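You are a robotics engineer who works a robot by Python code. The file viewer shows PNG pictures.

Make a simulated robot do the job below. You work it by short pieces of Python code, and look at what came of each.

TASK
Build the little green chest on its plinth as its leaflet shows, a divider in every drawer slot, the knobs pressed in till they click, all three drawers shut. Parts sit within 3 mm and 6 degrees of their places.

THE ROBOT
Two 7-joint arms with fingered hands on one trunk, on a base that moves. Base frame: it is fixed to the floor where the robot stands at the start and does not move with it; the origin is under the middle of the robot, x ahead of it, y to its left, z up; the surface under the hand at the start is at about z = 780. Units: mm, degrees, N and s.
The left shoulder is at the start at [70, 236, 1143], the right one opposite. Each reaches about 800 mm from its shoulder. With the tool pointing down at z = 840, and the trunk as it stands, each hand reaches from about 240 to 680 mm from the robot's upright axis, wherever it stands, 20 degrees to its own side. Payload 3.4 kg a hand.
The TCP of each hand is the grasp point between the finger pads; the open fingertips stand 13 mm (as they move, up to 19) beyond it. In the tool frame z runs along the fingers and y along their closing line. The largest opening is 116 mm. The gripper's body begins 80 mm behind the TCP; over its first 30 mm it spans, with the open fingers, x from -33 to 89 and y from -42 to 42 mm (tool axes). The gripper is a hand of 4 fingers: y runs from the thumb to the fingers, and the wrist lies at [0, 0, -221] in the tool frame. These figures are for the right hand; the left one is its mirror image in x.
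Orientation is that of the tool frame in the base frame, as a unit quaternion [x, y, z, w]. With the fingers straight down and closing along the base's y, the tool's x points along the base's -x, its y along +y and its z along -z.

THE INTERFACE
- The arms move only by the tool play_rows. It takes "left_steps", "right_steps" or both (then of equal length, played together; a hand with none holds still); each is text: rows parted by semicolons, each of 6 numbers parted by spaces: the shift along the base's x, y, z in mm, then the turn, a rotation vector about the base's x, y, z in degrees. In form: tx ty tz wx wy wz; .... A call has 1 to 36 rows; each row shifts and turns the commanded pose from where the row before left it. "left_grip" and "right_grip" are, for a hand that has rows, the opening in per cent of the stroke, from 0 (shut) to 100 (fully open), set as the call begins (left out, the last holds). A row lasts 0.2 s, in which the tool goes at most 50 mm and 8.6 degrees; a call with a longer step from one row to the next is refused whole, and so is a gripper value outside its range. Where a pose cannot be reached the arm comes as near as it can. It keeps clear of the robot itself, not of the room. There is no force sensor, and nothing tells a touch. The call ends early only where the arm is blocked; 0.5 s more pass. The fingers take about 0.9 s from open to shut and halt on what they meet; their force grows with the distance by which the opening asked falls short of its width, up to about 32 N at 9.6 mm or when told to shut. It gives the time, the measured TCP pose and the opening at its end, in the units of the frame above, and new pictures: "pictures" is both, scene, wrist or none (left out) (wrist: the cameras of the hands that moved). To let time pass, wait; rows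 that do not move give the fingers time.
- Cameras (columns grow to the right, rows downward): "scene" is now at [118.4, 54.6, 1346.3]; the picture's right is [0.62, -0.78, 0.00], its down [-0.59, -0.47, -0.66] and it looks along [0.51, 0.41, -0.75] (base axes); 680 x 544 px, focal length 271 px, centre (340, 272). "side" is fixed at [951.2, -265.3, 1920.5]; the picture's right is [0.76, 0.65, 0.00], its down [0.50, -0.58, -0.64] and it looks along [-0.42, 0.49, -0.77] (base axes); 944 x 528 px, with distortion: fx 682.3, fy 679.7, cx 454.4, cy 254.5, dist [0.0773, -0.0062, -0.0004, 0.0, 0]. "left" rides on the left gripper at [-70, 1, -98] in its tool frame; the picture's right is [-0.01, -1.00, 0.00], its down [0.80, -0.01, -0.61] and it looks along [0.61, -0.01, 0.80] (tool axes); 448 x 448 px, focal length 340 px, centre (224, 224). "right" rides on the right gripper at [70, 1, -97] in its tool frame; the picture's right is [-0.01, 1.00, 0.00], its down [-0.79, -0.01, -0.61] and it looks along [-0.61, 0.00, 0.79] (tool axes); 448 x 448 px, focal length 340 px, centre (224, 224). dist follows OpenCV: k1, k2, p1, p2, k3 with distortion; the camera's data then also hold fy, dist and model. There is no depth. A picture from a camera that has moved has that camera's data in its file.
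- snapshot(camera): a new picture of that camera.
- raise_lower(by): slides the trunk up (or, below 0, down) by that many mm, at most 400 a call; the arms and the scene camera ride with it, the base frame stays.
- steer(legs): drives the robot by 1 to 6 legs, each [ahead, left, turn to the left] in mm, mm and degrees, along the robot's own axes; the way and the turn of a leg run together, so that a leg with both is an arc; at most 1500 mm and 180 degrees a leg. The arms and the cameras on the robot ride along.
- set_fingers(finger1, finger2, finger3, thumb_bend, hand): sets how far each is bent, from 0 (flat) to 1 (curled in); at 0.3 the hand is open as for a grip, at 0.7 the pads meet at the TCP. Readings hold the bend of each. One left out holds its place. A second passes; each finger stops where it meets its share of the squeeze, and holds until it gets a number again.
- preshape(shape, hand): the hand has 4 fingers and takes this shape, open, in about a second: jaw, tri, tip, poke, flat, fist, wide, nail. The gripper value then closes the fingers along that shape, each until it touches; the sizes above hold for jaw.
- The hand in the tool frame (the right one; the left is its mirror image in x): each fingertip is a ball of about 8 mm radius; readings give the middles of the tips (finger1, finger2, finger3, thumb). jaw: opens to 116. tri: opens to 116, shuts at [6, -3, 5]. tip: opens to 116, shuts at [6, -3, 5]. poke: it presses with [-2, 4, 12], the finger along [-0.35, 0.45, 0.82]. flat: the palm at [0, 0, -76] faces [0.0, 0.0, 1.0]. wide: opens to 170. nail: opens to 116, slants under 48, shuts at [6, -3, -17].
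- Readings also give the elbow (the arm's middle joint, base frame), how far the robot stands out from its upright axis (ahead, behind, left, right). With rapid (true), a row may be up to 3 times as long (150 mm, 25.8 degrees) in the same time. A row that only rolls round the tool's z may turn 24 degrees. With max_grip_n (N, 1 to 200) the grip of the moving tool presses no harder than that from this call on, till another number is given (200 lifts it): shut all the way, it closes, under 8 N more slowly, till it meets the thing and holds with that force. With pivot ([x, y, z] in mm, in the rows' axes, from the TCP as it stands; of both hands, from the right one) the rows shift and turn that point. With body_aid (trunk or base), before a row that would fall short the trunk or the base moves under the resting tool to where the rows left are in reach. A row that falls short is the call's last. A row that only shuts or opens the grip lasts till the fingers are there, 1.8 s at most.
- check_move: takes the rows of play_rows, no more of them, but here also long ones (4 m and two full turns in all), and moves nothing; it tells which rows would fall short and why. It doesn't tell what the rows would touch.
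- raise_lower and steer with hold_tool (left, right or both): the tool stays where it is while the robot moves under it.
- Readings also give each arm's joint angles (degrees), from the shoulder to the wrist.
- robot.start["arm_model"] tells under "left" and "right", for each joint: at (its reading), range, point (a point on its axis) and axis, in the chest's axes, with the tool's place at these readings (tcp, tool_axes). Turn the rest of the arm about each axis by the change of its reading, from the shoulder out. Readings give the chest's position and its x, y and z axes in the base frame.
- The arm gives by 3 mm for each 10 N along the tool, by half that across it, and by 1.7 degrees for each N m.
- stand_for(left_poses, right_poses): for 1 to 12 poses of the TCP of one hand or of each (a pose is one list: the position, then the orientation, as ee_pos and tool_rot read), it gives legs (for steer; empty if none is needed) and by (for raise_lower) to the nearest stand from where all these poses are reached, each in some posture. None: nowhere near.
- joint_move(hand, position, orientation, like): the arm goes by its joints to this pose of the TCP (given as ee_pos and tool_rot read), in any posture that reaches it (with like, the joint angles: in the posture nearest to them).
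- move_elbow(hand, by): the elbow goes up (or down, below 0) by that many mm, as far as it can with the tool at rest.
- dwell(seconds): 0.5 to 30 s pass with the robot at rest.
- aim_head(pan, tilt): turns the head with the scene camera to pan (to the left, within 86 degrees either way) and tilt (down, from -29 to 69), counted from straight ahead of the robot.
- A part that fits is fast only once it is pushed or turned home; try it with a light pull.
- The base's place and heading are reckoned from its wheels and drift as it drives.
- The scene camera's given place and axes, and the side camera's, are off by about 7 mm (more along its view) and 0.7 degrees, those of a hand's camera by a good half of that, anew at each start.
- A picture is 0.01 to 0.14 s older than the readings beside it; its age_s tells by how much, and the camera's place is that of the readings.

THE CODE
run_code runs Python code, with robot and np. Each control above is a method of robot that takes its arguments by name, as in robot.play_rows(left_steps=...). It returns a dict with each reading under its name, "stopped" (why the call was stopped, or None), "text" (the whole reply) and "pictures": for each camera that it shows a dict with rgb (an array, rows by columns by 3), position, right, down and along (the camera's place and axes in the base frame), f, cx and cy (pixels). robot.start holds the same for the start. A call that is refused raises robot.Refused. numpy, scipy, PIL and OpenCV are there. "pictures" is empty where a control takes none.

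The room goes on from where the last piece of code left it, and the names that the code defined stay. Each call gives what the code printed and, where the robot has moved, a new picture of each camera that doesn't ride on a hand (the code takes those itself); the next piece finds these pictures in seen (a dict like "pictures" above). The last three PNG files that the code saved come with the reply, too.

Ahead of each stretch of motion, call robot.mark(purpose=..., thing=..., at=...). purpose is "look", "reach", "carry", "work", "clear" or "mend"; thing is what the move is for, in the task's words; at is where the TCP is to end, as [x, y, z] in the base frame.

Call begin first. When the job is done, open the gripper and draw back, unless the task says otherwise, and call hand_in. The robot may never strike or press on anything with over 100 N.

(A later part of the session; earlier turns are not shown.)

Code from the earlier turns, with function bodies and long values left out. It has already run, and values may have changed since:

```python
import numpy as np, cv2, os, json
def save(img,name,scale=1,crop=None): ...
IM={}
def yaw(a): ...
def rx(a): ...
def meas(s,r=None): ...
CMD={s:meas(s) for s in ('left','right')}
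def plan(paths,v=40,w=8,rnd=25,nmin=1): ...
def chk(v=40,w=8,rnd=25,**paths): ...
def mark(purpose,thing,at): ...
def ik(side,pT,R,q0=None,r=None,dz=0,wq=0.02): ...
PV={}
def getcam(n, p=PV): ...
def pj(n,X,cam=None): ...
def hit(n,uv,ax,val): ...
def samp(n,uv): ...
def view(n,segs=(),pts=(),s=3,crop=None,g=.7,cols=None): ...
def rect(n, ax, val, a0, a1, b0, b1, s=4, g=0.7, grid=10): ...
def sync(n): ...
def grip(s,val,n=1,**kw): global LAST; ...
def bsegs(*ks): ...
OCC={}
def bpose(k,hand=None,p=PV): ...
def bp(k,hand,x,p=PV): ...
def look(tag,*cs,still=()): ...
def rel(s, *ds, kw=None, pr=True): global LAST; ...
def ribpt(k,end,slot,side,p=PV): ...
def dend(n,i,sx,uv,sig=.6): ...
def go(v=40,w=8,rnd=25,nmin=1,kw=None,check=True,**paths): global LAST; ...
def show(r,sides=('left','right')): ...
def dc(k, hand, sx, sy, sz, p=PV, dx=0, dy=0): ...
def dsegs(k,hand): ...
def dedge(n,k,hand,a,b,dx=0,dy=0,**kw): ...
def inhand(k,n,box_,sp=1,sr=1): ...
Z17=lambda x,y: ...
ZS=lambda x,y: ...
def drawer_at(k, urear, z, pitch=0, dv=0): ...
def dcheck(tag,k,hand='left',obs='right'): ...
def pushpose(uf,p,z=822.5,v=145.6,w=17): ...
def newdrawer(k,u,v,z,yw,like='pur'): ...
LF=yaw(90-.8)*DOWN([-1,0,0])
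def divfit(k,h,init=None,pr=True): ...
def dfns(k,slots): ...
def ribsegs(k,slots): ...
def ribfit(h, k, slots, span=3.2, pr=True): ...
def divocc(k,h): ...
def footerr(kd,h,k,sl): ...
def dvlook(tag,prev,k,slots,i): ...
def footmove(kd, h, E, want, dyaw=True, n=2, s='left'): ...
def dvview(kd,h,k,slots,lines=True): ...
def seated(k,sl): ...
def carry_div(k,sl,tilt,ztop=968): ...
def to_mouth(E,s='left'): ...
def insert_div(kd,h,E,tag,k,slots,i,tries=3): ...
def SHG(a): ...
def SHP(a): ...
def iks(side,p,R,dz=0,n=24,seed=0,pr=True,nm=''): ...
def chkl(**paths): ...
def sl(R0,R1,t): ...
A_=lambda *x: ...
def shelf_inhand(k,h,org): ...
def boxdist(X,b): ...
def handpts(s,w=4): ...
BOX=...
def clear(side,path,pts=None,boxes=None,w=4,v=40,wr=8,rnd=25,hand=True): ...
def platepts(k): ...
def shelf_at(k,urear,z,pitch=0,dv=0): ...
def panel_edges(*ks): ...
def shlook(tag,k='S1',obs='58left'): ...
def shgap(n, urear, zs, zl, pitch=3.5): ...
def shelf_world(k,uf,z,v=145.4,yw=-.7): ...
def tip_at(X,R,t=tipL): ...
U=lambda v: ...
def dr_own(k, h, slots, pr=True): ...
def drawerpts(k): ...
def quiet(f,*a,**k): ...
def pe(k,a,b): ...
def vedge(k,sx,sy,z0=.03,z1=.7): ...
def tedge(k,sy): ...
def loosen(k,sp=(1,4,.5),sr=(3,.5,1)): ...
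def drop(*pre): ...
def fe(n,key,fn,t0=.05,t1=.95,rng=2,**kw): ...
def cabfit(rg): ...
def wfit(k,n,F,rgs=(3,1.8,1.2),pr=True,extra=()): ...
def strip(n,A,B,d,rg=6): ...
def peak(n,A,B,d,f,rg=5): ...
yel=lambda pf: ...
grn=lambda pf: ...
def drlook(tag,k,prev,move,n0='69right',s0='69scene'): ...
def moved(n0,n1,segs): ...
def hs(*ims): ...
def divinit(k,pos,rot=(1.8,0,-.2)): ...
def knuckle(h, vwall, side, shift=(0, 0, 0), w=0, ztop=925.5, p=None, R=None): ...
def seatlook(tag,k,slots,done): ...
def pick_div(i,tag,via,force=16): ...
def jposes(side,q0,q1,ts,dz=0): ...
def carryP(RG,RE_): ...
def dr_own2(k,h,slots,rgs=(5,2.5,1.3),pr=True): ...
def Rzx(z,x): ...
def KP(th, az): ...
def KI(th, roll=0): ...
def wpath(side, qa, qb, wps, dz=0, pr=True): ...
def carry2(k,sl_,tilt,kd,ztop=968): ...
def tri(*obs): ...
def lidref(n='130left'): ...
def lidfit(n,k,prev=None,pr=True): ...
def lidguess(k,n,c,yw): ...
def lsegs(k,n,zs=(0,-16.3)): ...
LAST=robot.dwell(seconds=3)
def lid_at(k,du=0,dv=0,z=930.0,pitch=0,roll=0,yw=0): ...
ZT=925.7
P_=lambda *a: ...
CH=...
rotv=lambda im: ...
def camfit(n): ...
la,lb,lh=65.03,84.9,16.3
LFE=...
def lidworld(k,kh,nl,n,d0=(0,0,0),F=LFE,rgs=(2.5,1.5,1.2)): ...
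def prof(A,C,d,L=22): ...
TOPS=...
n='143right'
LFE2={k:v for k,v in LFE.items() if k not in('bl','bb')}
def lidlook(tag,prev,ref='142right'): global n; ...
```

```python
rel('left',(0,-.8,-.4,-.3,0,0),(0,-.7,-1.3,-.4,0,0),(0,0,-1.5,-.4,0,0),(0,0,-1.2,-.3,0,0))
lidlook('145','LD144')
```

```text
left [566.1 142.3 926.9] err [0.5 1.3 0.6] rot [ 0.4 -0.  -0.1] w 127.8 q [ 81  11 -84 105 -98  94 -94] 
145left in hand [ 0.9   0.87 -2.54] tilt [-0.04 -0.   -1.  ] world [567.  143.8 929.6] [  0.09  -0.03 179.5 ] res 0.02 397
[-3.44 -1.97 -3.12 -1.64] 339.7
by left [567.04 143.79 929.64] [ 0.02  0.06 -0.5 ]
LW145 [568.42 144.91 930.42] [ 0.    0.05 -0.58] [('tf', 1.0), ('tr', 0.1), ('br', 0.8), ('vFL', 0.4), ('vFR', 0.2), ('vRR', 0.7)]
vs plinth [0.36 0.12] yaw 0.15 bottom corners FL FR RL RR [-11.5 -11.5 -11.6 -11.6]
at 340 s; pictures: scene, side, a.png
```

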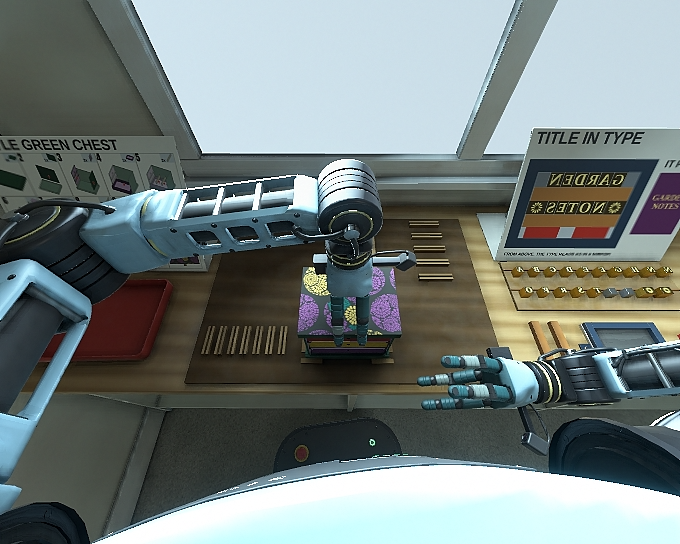

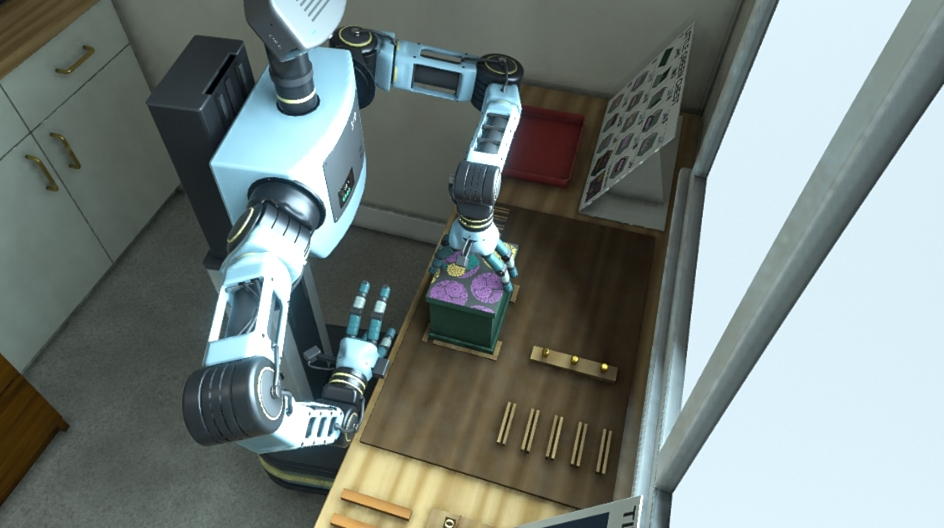

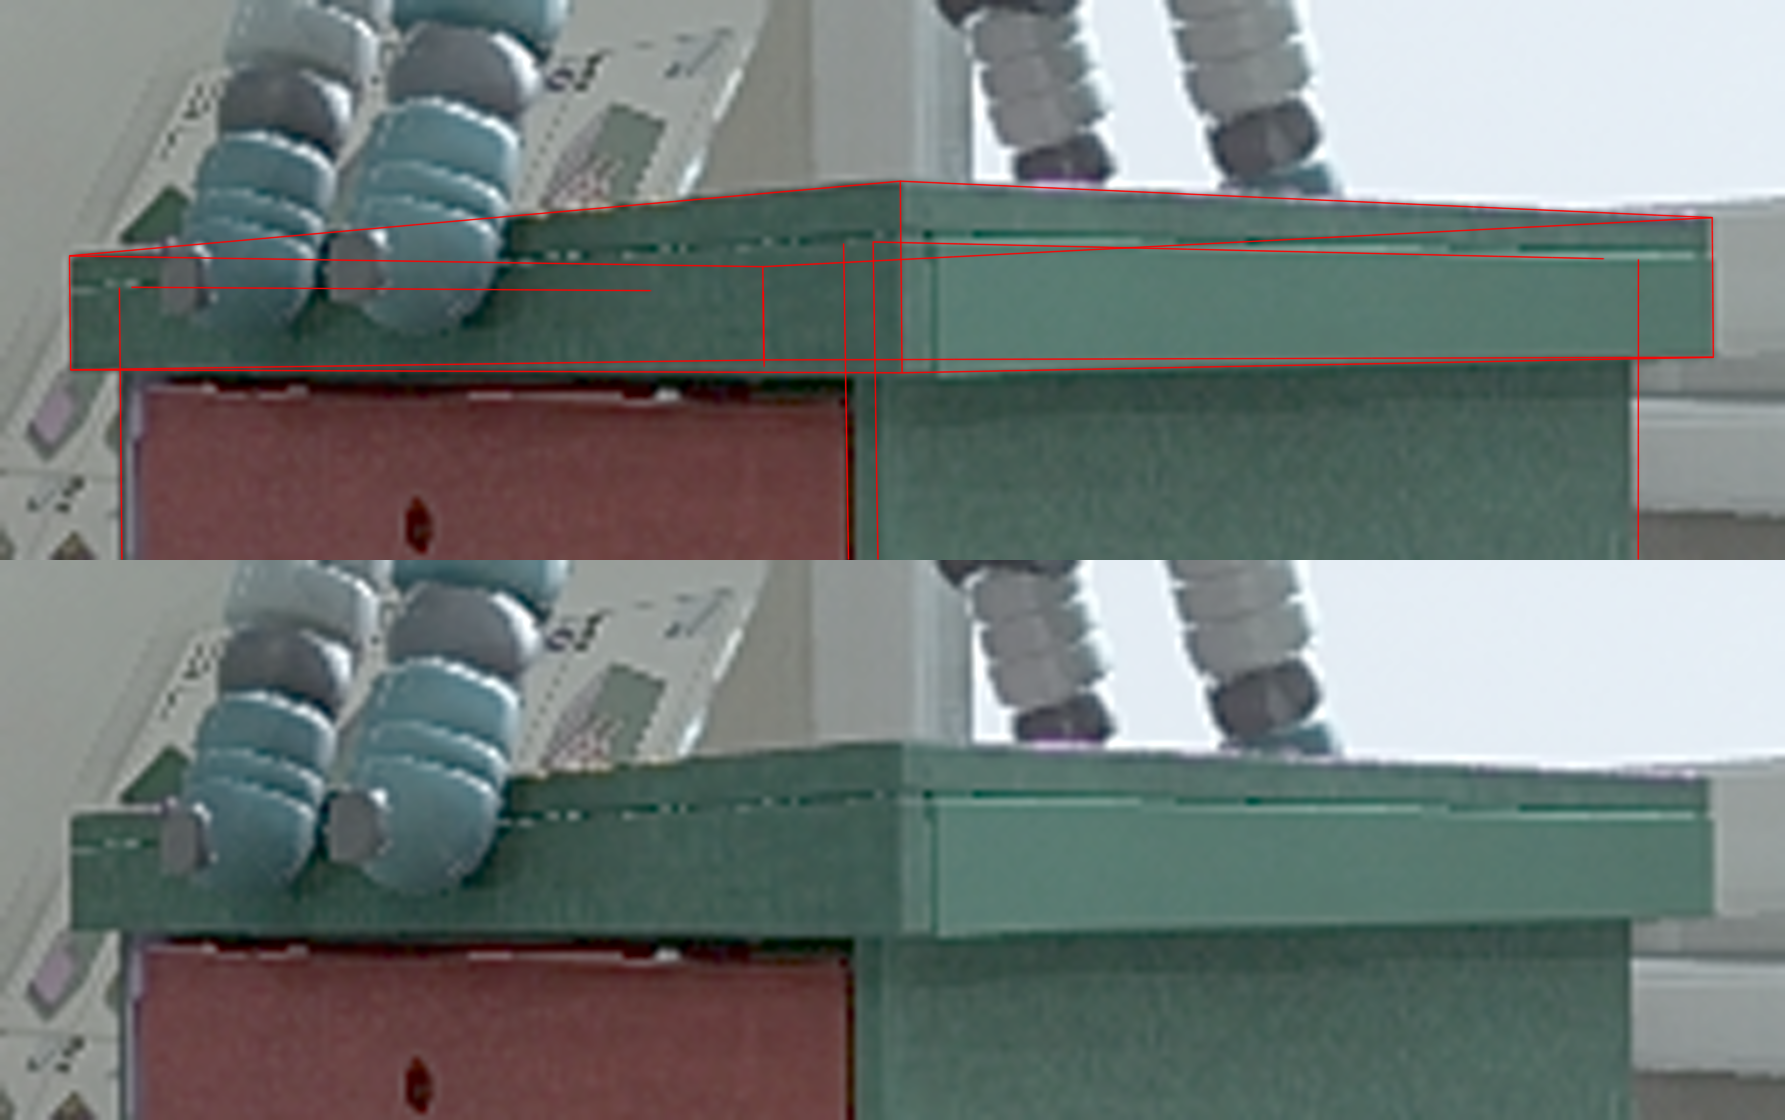

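```python
ims=[rotv(view('145right',s=14,crop=(95,385,145,448),g=.6)),view('128left',s=10,crop=(145,265,280,310),g=.6)]
save(hs(ims[0],view('5right',s=7,crop=(10,15,150,70),g=.6)),'a.png');save(np.vstack([ims[1],np.pad(view('129left',s=7,crop=(115,392,300,436),g=.6),((0,0),(0,1350-1295),(0,0)))]),'b.png')
L=[]
for nn in IM:
    try: o,R=getcam(nn)
    except: continue
    for u in (731,786,841):
        X=np.array([u,85.,810]);d=X-o
        if d@R[:,2]>0:
            q=pj(nn,X);Hh,Ww=IM[nn]['rgb'].shape[:2]
            if 10<q[0]<Ww-10 and 10<q[1]<Hh-10: L.append((round(float(np.linalg.norm(d)/IM[nn]['f']),2),nn,u,q.round().tolist(),round(float(np.degrees(np.arcsin(-d[2]/np.linalg.norm(d)))))))
print(sorted(L)[:24])
```

```text
[(0.61, '66left', 731, [206.0, 383.0], 27), (0.62, '66left', 786, [305.0, 380.0], 27), (0.62, '67left', 731, [205.0, 386.0], 27), (0.64, '67left', 786, [303.0, 384.0], 26), (0.66, '65left', 731, [205.0, 332.0], 35), (0.67, '65left', 786, [292.0, 329.0], 34), (0.68, '66left', 841, [404.0, 377.0], 24), (0.69, '67left', 841, [400.0, 381.0], 24), (0.72, '65left', 841, [379.0, 327.0], 32), (0.78, '5right', 731, [128.0, 48.0], 73), (0.79, '46left', 731, [176.0, 362.0], 29), (0.8, '45left', 731, [180.0, 359.0], 29), (0.8, '51left', 731, [106.0, 386.0], 28), (0.8, '52left', 731, [106.0, 384.0], 28), (0.8, '53left', 731, [104.0, 386.0], 27), (0.8, '54left', 731, [104.0, 386.0], 27), (0.8, '55left', 731, [107.0, 385.0], 27), (0.81, '44left', 731, [179.0, 349.0], 30), (0.81, '49left', 731, [112.0, 374.0], 30), (0.81, '50aleft', 731, [109.0, 375.0], 30), (0.81, '50bleft', 731, [108.0, 376.0], 30), (0.81, '50cleft', 731, [109.0, 376.0], 30), (0.82, '43left', 731, [181.0, 351.0], 30), (0.82, '68left', 731, [209.0, 253.0], 47)]
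at 340 s; pictures: a.png, b.png
```

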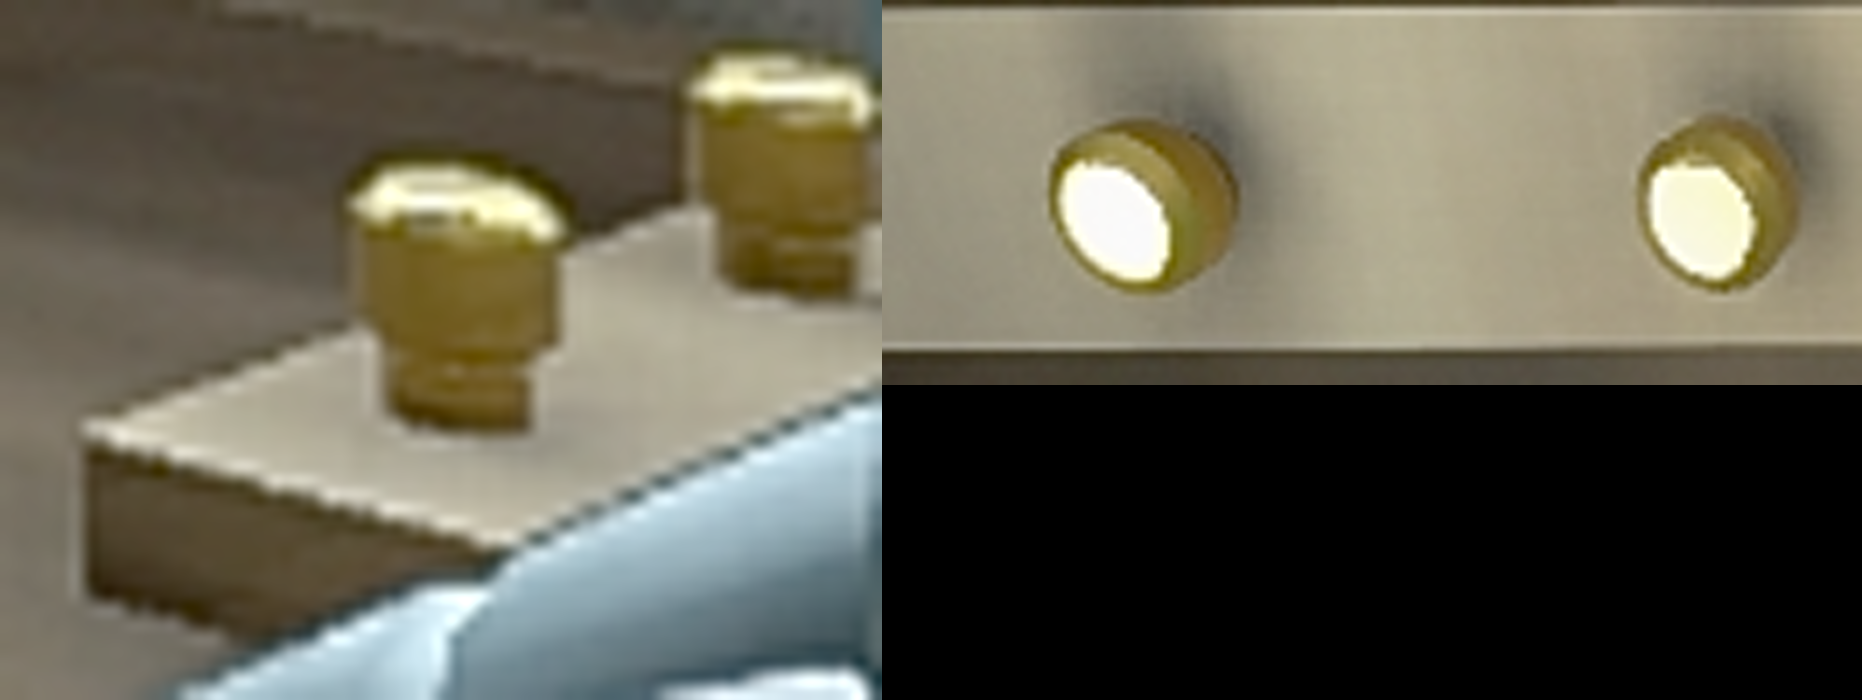

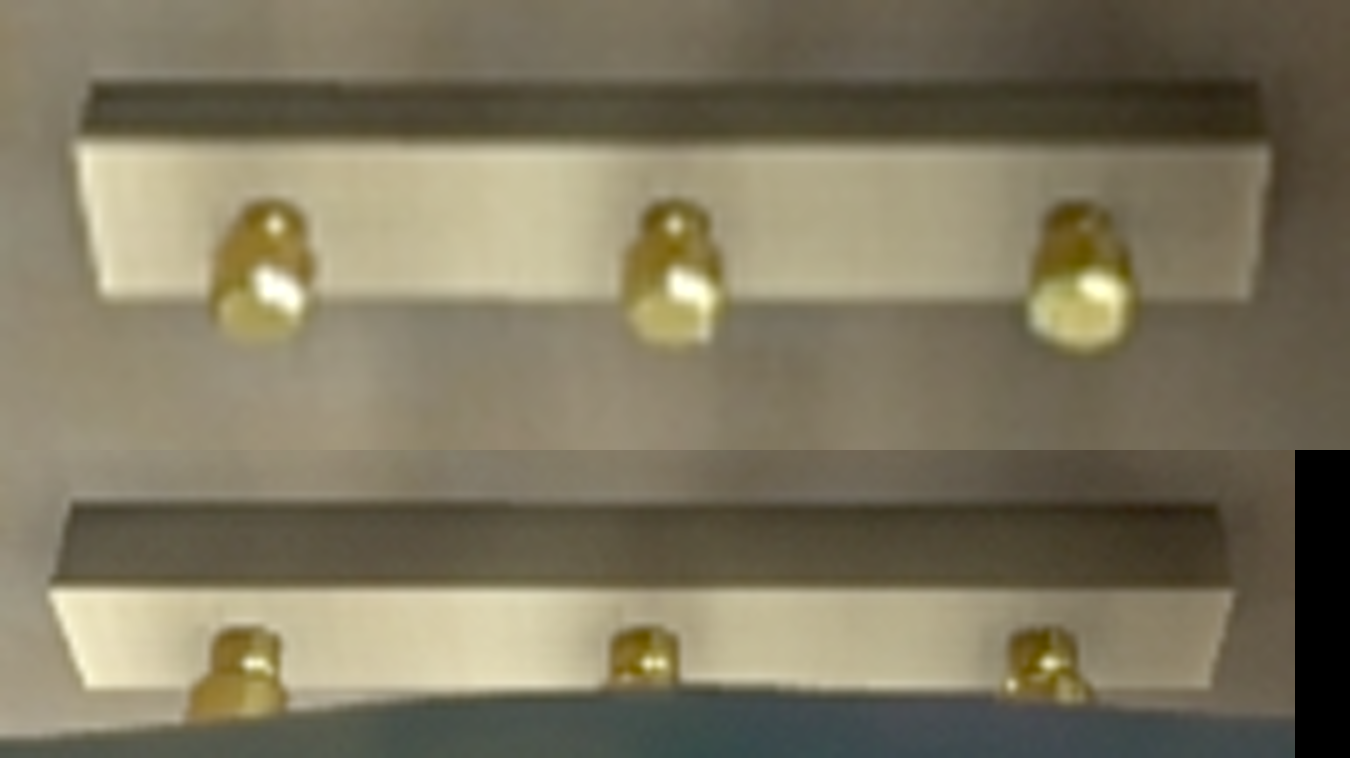

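```python
def circ(c,ax,r,N=24):
    ax=np.asarray(ax,float);ax/=np.linalg.norm(ax);e1=np.cross(ax,[0.3,0.5,0.81]);e1/=np.linalg.norm(e1);e2=np.cross(ax,e1)
    P=[np.asarray(c)+r*(np.cos(t)*e1+np.sin(t)*e2) for t in np.linspace(0,2*np.pi,N+1)];return list(zip(P[:-1],P[1:]))
for nn in ('128left','5right','66left','65left'):
    OCC[nn]=OCC.get(nn,[])
print([hit('5right',q,'z',818).round(1) for q in ([10+(1135-882)/7,15+208/7],[10+(1712-882)/7,15+212/7])])
print([hit('128left',q,'z',816).round(1) for q in ([145+26.0,265+30.0],[145+67.4,265+30.2],[145+108.2,265+30.6])])
print(tri(('5right',[10+(1135-882)/7-.5,15+208/7-.5]),('128left',[145+67.4-.5,265+31.2-.5])))
save(np.vstack([rect('66left','v',83,715,860,785,830,s=12,grid=5,g=.6),rect('145right','v',83,715,860,785,830,s=12,grid=5,g=.6)]),'a.png')
```

```text
[array([781.9,  80.9, 818. ]), array([728.5,  82.2, 818. ])]
[array([729.6,  83.7, 816. ]), array([784.5,  82.7, 816. ]), array([838.6,  81.2, 816. ])]
(array([783.57,  80.99, 815.3 ]), [array([-0.3, -0.1]), array([-0.1, -0.1])])
at 340 s; pictures: a.png
```

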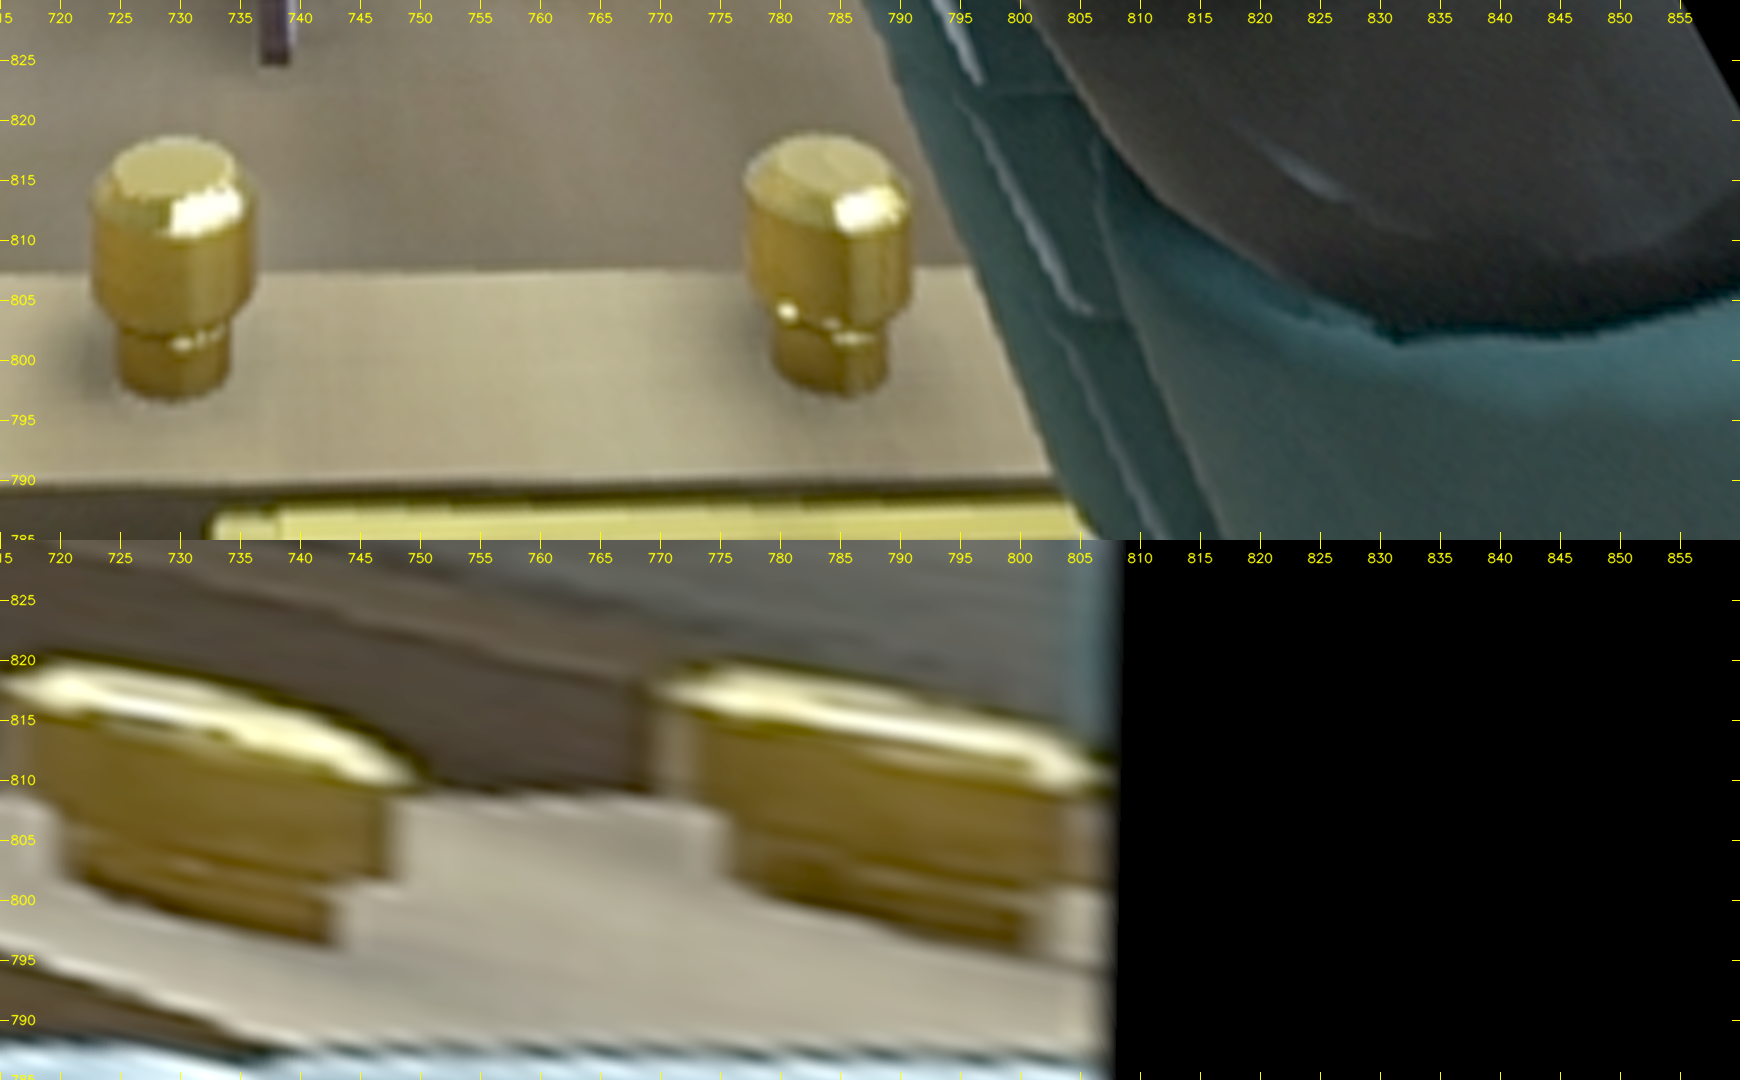

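```python
mark('clear','lid',[567,144,960])
grip('left',86,max_grip_n=200)
sync('145left');p,R=CMD['left'];LRs=yaw(90)*LF
go(left=[(p+[0,0,14],R),(np.array([566,144.8,958.]),LRs)],v=16,rnd=6)
mark('reach','knob',[729.5,82.7,815])
LAST=robot.preshape(shape='tri',hand='right');print(LAST['right_width'],LAST['right_fingertips'],LAST['right_bend'])
look('146','right','left','scene','side',still={'right':'142right'})
save(hs(view('146right',s=2),view('146scene',s=5,crop=(400,320,560,470))),'a.png')
save(view('146side',s=6,crop=(290,260,430,410)),'b.png')
```

```text
left [564.9 141.5 925.5] err [-0.6  0.5 -0.8] rot [ 0.3  0.3 -0.2] w 146.3 q [ 80  11 -84 105 -98  94 -94] 
[[-19.2, 81.7, -5.9], [18.8, 81.0, -5.5], [19.6, -82.0, -5.0], [-19.5, -81.3, -5.1]]
left [566.8 142.5 956.7] err [ 0.8 -2.3 -1.3] rot [ 0.   0.4 -0.2] w 146.5 q [ 84   9 -82 104 -94  98 -93] 
114.9 [[19.0, 66.2, 4.8], [-19.2, 66.1, 4.7], [-19.4, -66.7, 4.0], [18.2, -65.8, 3.9]] [0.3, 0.3, 0.3, 0.31]
at 343 s; pictures: scene, side, a.png, b.png
```

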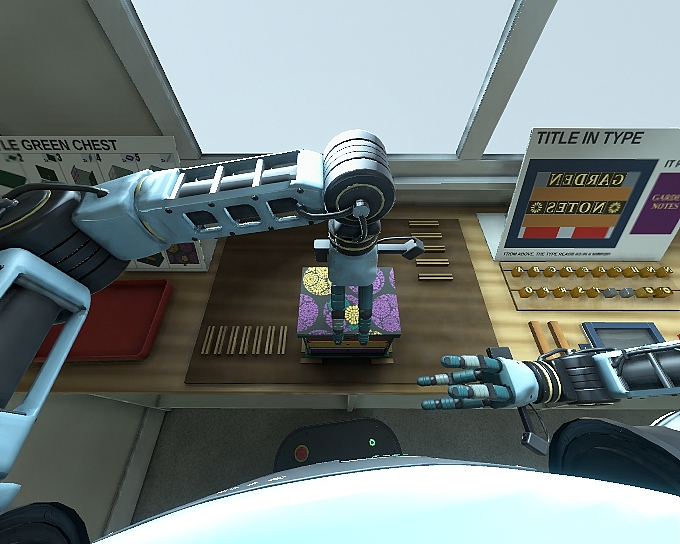

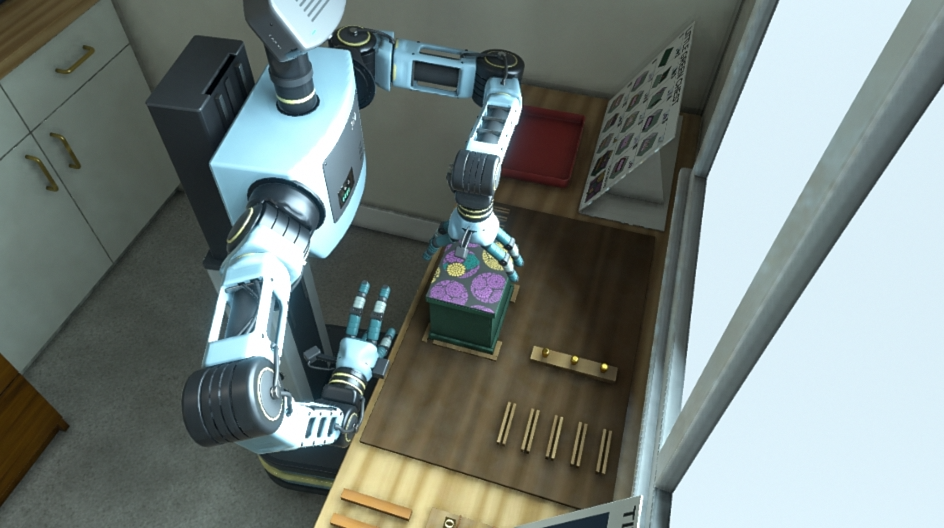

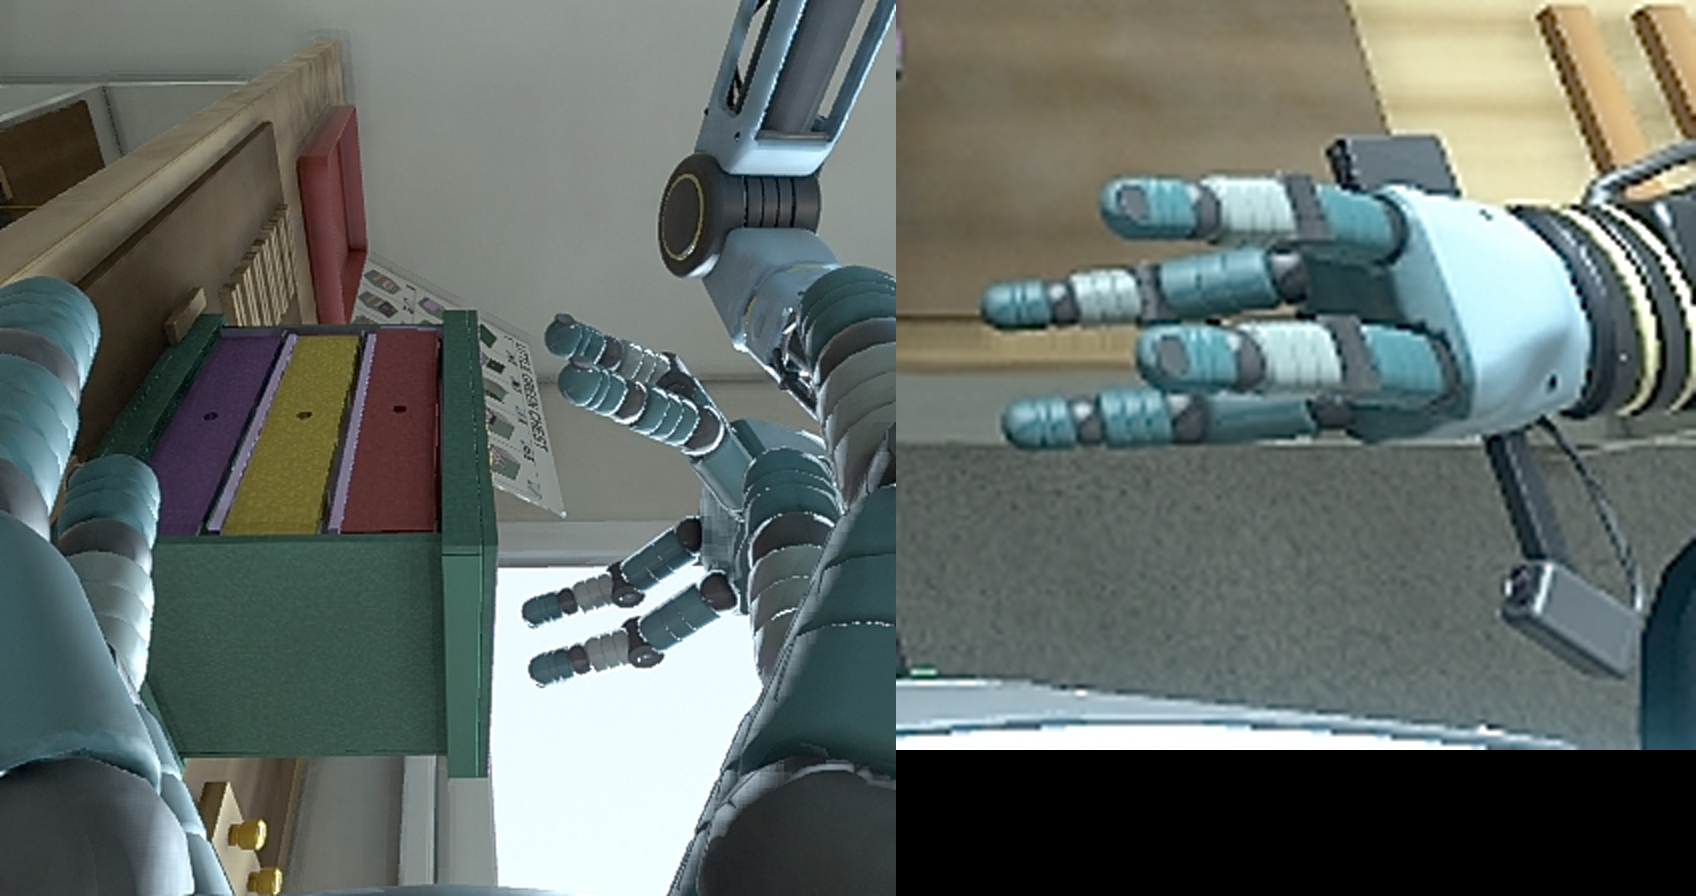

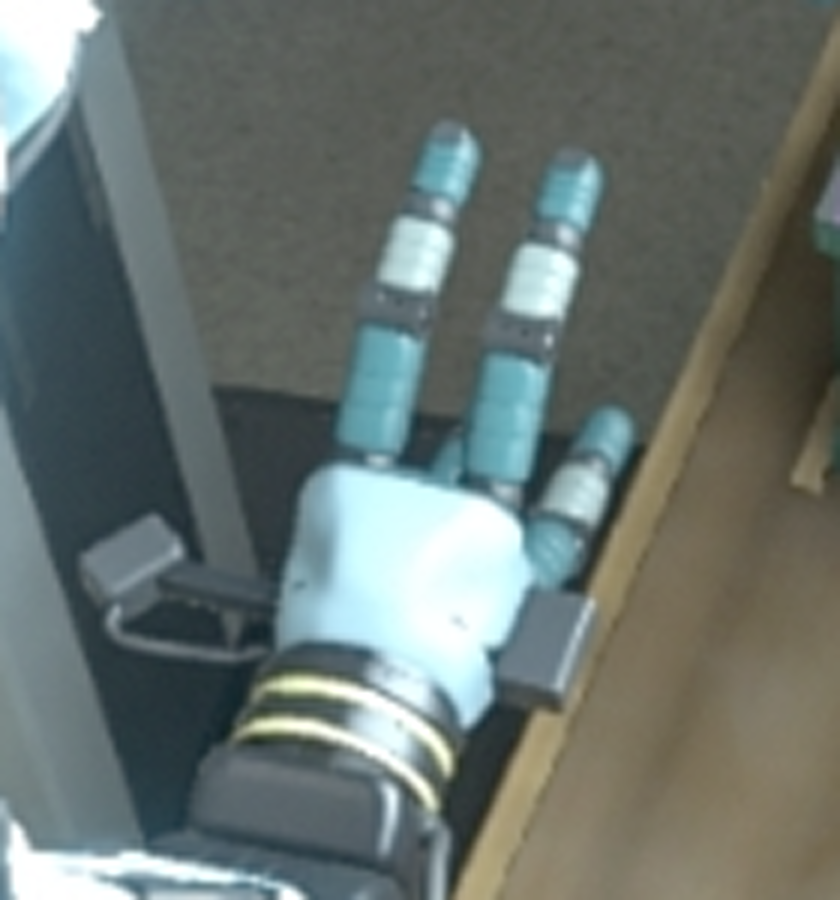

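```python
PIN=np.array([-19,0,4.6])   # middle between the far pair's tips
def kax(phi): return np.array([-np.sin(np.radians(phi)),0,np.cos(np.radians(phi))])
def Rins(phi,roll=0):
    t=np.radians(phi);return yaw(PV['flo.y'])*rx(roll)*Rzx([np.cos(t),0,np.sin(t)],[0,0,1])
def Rpick(phi,az):  # az: where the camera stands, 90 = left
    t,a=np.radians([phi,az]);nn=np.array([np.cos(a),np.sin(a),0]);return Rzx(nn*np.sin(t)+[0,0,-np.cos(t)],nn)
print(Rins(5).apply(kax(5)),Rpick(5,90).apply(kax(5)))
KN=[np.array([729.5,82.7,811.]),np.array([784.2,81.6,811.]),np.array([838.7,80.5,811.])]
for az in (90,60,120):
    for K in (KN[0],KN[2]):
        R=Rpick(5,az);iks('right',K-R.apply(PIN),R,n=10,nm=f'pick az{az} {K[0]}')
for z in (819,858,897):
    R=Rins(5);iks('right',np.array([495,145.5,z])-R.apply(PIN),R,n=10,nm=f'ins {z}')
for z in (819,897):
    R=Rins(5);r=chkl(right=[(np.array([440,70,900.]),sl(SHP(92),R,.5)),(np.array([470,145.5,z])-R.apply(PIN),R),(np.array([505,145.5,z])-R.apply(PIN),R)])
```

```text
[ 1.   -0.01  0.  ] [-0.  0. -1.]
    pick az90 729.5 [  86   30 -107   85  -89   67 -119] margin 40 elbow [ 571. -159. 1138.] 5
    pick az90 729.5 [  86   30 -106   85   90  -67   61] margin 41 elbow [ 571. -159. 1136.] 5
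    pick az90 838.7 [  77   10  -90   37  -92   76 -146] margin 26 elbow [ 578.  -65. 1101.] 4
    pick az90 838.7 [ 77  10 -89  37  87 -76  33] margin 33 elbow [ 578.  -64. 1100.] 5
    pick az60 729.5 [  87   30 -108   85  -91   65  -88] margin 39 elbow [ 571. -158. 1141.] 5
    pick az60 729.5 [  86   30 -107   85   88  -66   92] margin 40 elbow [ 571. -158. 1138.] 5
    pick az60 838.7 [  77   11  -91   38  -93   74 -116] margin 34 elbow [ 578.  -65. 1102.] 4
    pick az60 838.7 [ 77  10 -89  38  85 -74  64] margin 33 elbow [ 578.  -65. 1100.] 5
    pick az120 729.5 [  73   32  -88   85 -100   79 -150] margin 22 elbow [ 559. -165. 1089.] 2
    pick az120 729.5 [  85   30 -106   85   92  -69   31] margin 41 elbow [ 570. -159. 1134.] 6
    pick az120 838.7 [ 77  10 -89  37  88 -78   3] margin 33 elbow [ 578.  -64. 1100.] 6
    ins 819 [-21  17 -71 101  69  83  13] margin 32 elbow [ 229. -140.  908.] 3
    ins 819 [ -38    9  -53  101 -129  -69 -159] margin 13 elbow [ 160. -112.  935.] 5
    ins 858 [-24  19 -70 109  68  80   6] margin 35 elbow [ 219. -147.  913.] 3
    ins 858 [ -44    8  -52  109 -133  -63 -162] margin 10 elbow [ 137. -110.  951.] 5
    ins 897 [-18  21 -77 117  72  85  -3] margin 27 elbow [ 243. -155.  908.] 3
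    ins 897 [ -49    6  -52  117 -136  -58 -165] margin 7 elbow [ 115. -105.  970.] 3
every row is in reach
right fingertips at the last pose, as now bent (base frame): [[429.0, 273.0, 858.0], [432.0, 275.0, 820.0], [381.0, 396.0, 820.0], [378.0, 395.0, 857.0]]
every row is in reach
right fingertips at the last pose, as now bent (base frame): [[429.0, 273.0, 936.0], [432.0, 275.0, 898.0], [381.0, 396.0, 898.0], [378.0, 395.0, 935.0]]
at 343 s; pictures: scene, side
```

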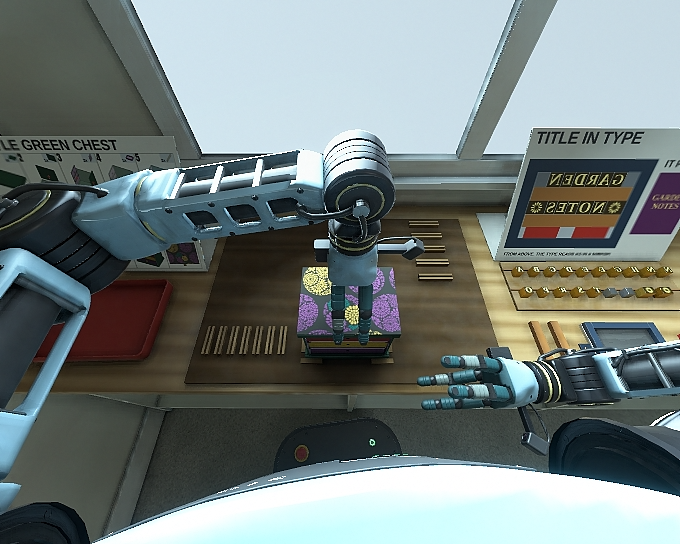

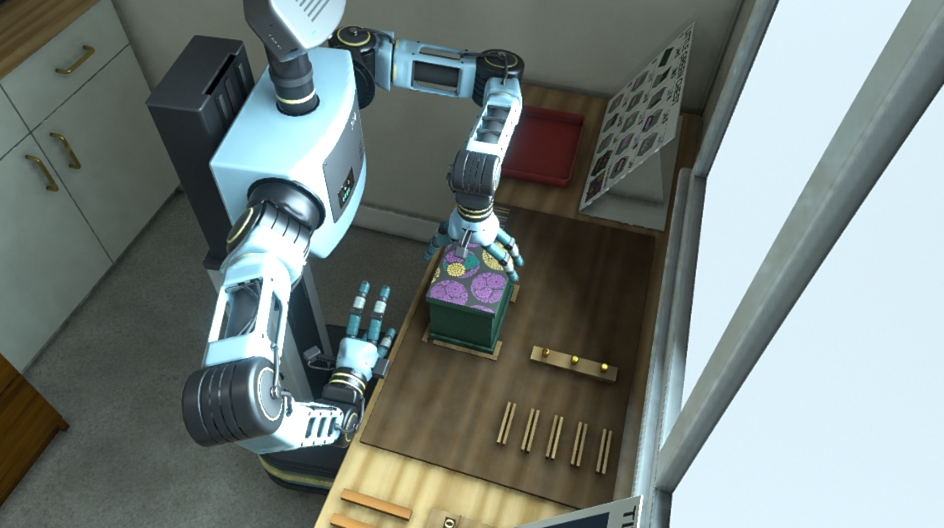

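```python
BOXK=dict(cab=(502,634,59,230,780,931),mat=BOX['mat'],hold=(704,866,66,98,780,817),sill=BOX['sill'],lhand=(472,660,105,200,940,1250),lcam=(545,590,50,110,1030,1090),racks=(690,880,-90,-20,780,800),poster=(740,905,-600,-236,780,1060))
sync('146right');print(CMD['right'][0])
qa=np.array(LAST['right_joint angles'],float);RP1=Rpick(5,90-1.2);T1=KN[0]-RP1.apply(PIN)
qb,e,_=ik('right',T1+[0,0,40],RP1,q0=[86,30,-106,85,90,-67,61]);print(qa.round(),qb.round(),e)
W=wpath('right',qa,qb,[(.2,[490,-30,912]),(.4,[570,-35,905]),(.6,[650,-10,895]),(.8,[715,55,885])])
pathR=W+[(T1+[0,0,55],RP1),(T1+[0,0,26],RP1)]
clear('right',pathR,w=60,boxes=BOXK);r=chk(right=pathR)
```

```text
[426.57  12.14 915.94]
[-42. 107. -32. 128.  22.  62.   4.] [  90.   32. -104.   88.   92.  -71.   63.] 0.0008300681393506224
0.2 [ -8. 120. -54. 139.  36.  35.  16.] [501. -27. 897.] [ 0.22  0.86 -0.47] [-0.95  0.29  0.09]
0.4 [ 15. 108. -62. 139.  50.   9.  28.] [589. -32. 886.] [ 0.46  0.69 -0.56] [-0.72  0.66  0.22]
0.6 [ 42.  94. -71. 135.  64. -18.  40.] [651.  -9. 894.] [ 0.48  0.6  -0.64] [-0.43  0.8   0.42]
0.8 [ 70.  66. -86. 116.  78. -44.  51.] [716.  55. 885.] [ 0.3   0.52 -0.8 ] [-0.17  0.85  0.49]
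20 rows {'cab': [(4, 14.2)], 'mat': [(42, 20.0)], 'hold': [(12, 20.0)], 'lhand': [(12, 15.2)], 'lcam': [(33, 12.5)]}
20 rows: every row is in reach
right fingertips at the last pose, as now bent (base frame): [[683.0, 426.0, 840.0], [697.0, 391.0, 837.0], [575.0, 341.0, 837.0], [561.0, 375.0, 841.0]]
at 343 s; pictures: scene, side
```

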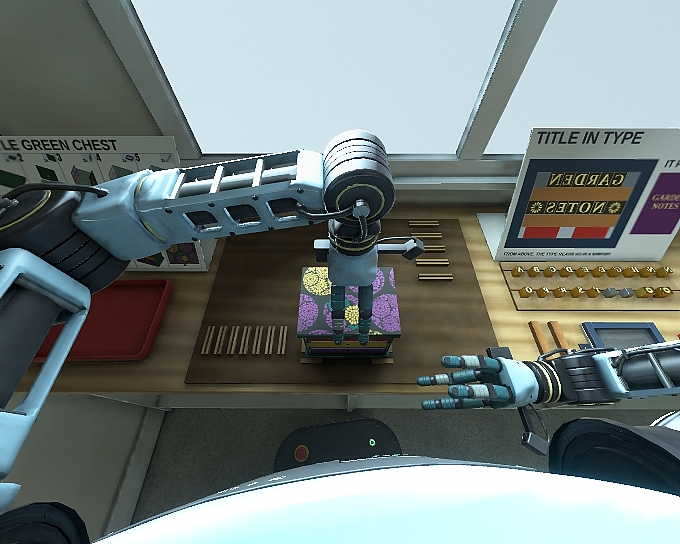

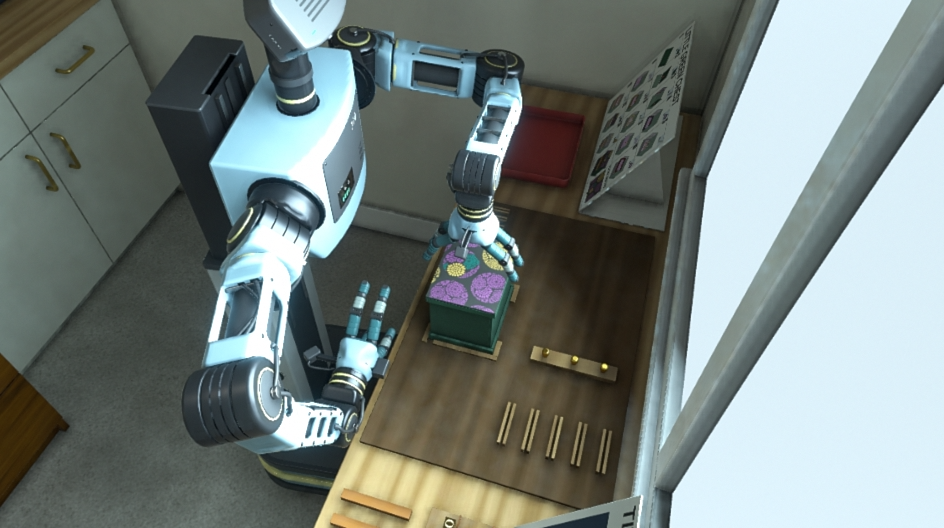

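```python
W=wpath('right',qa,qb,[(.2,[495,-30,895]),(.4,[585,-42,885]),(.6,[675,-25,885]),(.8,[732,45,882])])
pathR=W+[(T1+[0,0,55],RP1),(T1+[0,0,26],RP1)]
clear('right',pathR,w=26,boxes=BOXK)
def still(nrows): return '; '.join(['0 0 0 0 0 0']*nrows)
LAST=robot.preshape(shape='jaw',hand='right')
nrows=plan({'right':pathR})[1]
go(right=pathR,kw=dict(right_grip=22,left_steps=still(nrows),left_grip=47))
print(LAST['right_fingertips'],LAST['left_fingertips'],meas('left')[0])
look('147','right')
save(view('147right',sum([circ([K[0],K[1],814],[0,0,1],6.9) for K in KN],[])+bsegs('hold'),s=3),'a.png')
```

```text
0.2 [ -9. 121. -55. 139.  36.  35.  16.] [496. -29. 893.] [ 0.22  0.85 -0.48] [-0.95  0.3   0.1 ]
0.4 [ 15. 110. -63. 139.  50.   9.  28.] [587. -41. 883.] [ 0.46  0.67 -0.58] [-0.71  0.67  0.21]
0.6 [ 42.  91. -71. 130.  64. -18.  40.] [676. -25. 884.] [ 0.52  0.57 -0.64] [-0.4   0.82  0.41]
0.8 [ 70.  65. -85. 113.  78. -44.  51.] [732.  45. 882.] [ 0.32  0.5  -0.81] [-0.14  0.87  0.48]
20 rows {'cab': [(29, 14.5)], 'mat': [(42, 20.0)], 'hold': [(12, 20.0)], 'lhand': [(21, 18.6)]}
right [730.2 102.2 844.8] err [0.4 1.  1.6] rot [-0.2  0.3  0.2] w 24.3 q [ 58  30 -64  88  65 -93  58] 
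[[18.7, 21.2, 5.0], [-19.0, 20.9, 5.4], [-18.7, -21.4, 4.2], [19.5, -21.2, 5.0]] [[-19.1, 47.2, 5.4], [18.4, 48.1, 3.6], [18.6, -46.9, 5.3], [-19.3, -47.9, 4.2]] [566.76 142.64 956.9 ]
at 349 s; pictures: scene, side, a.png
```

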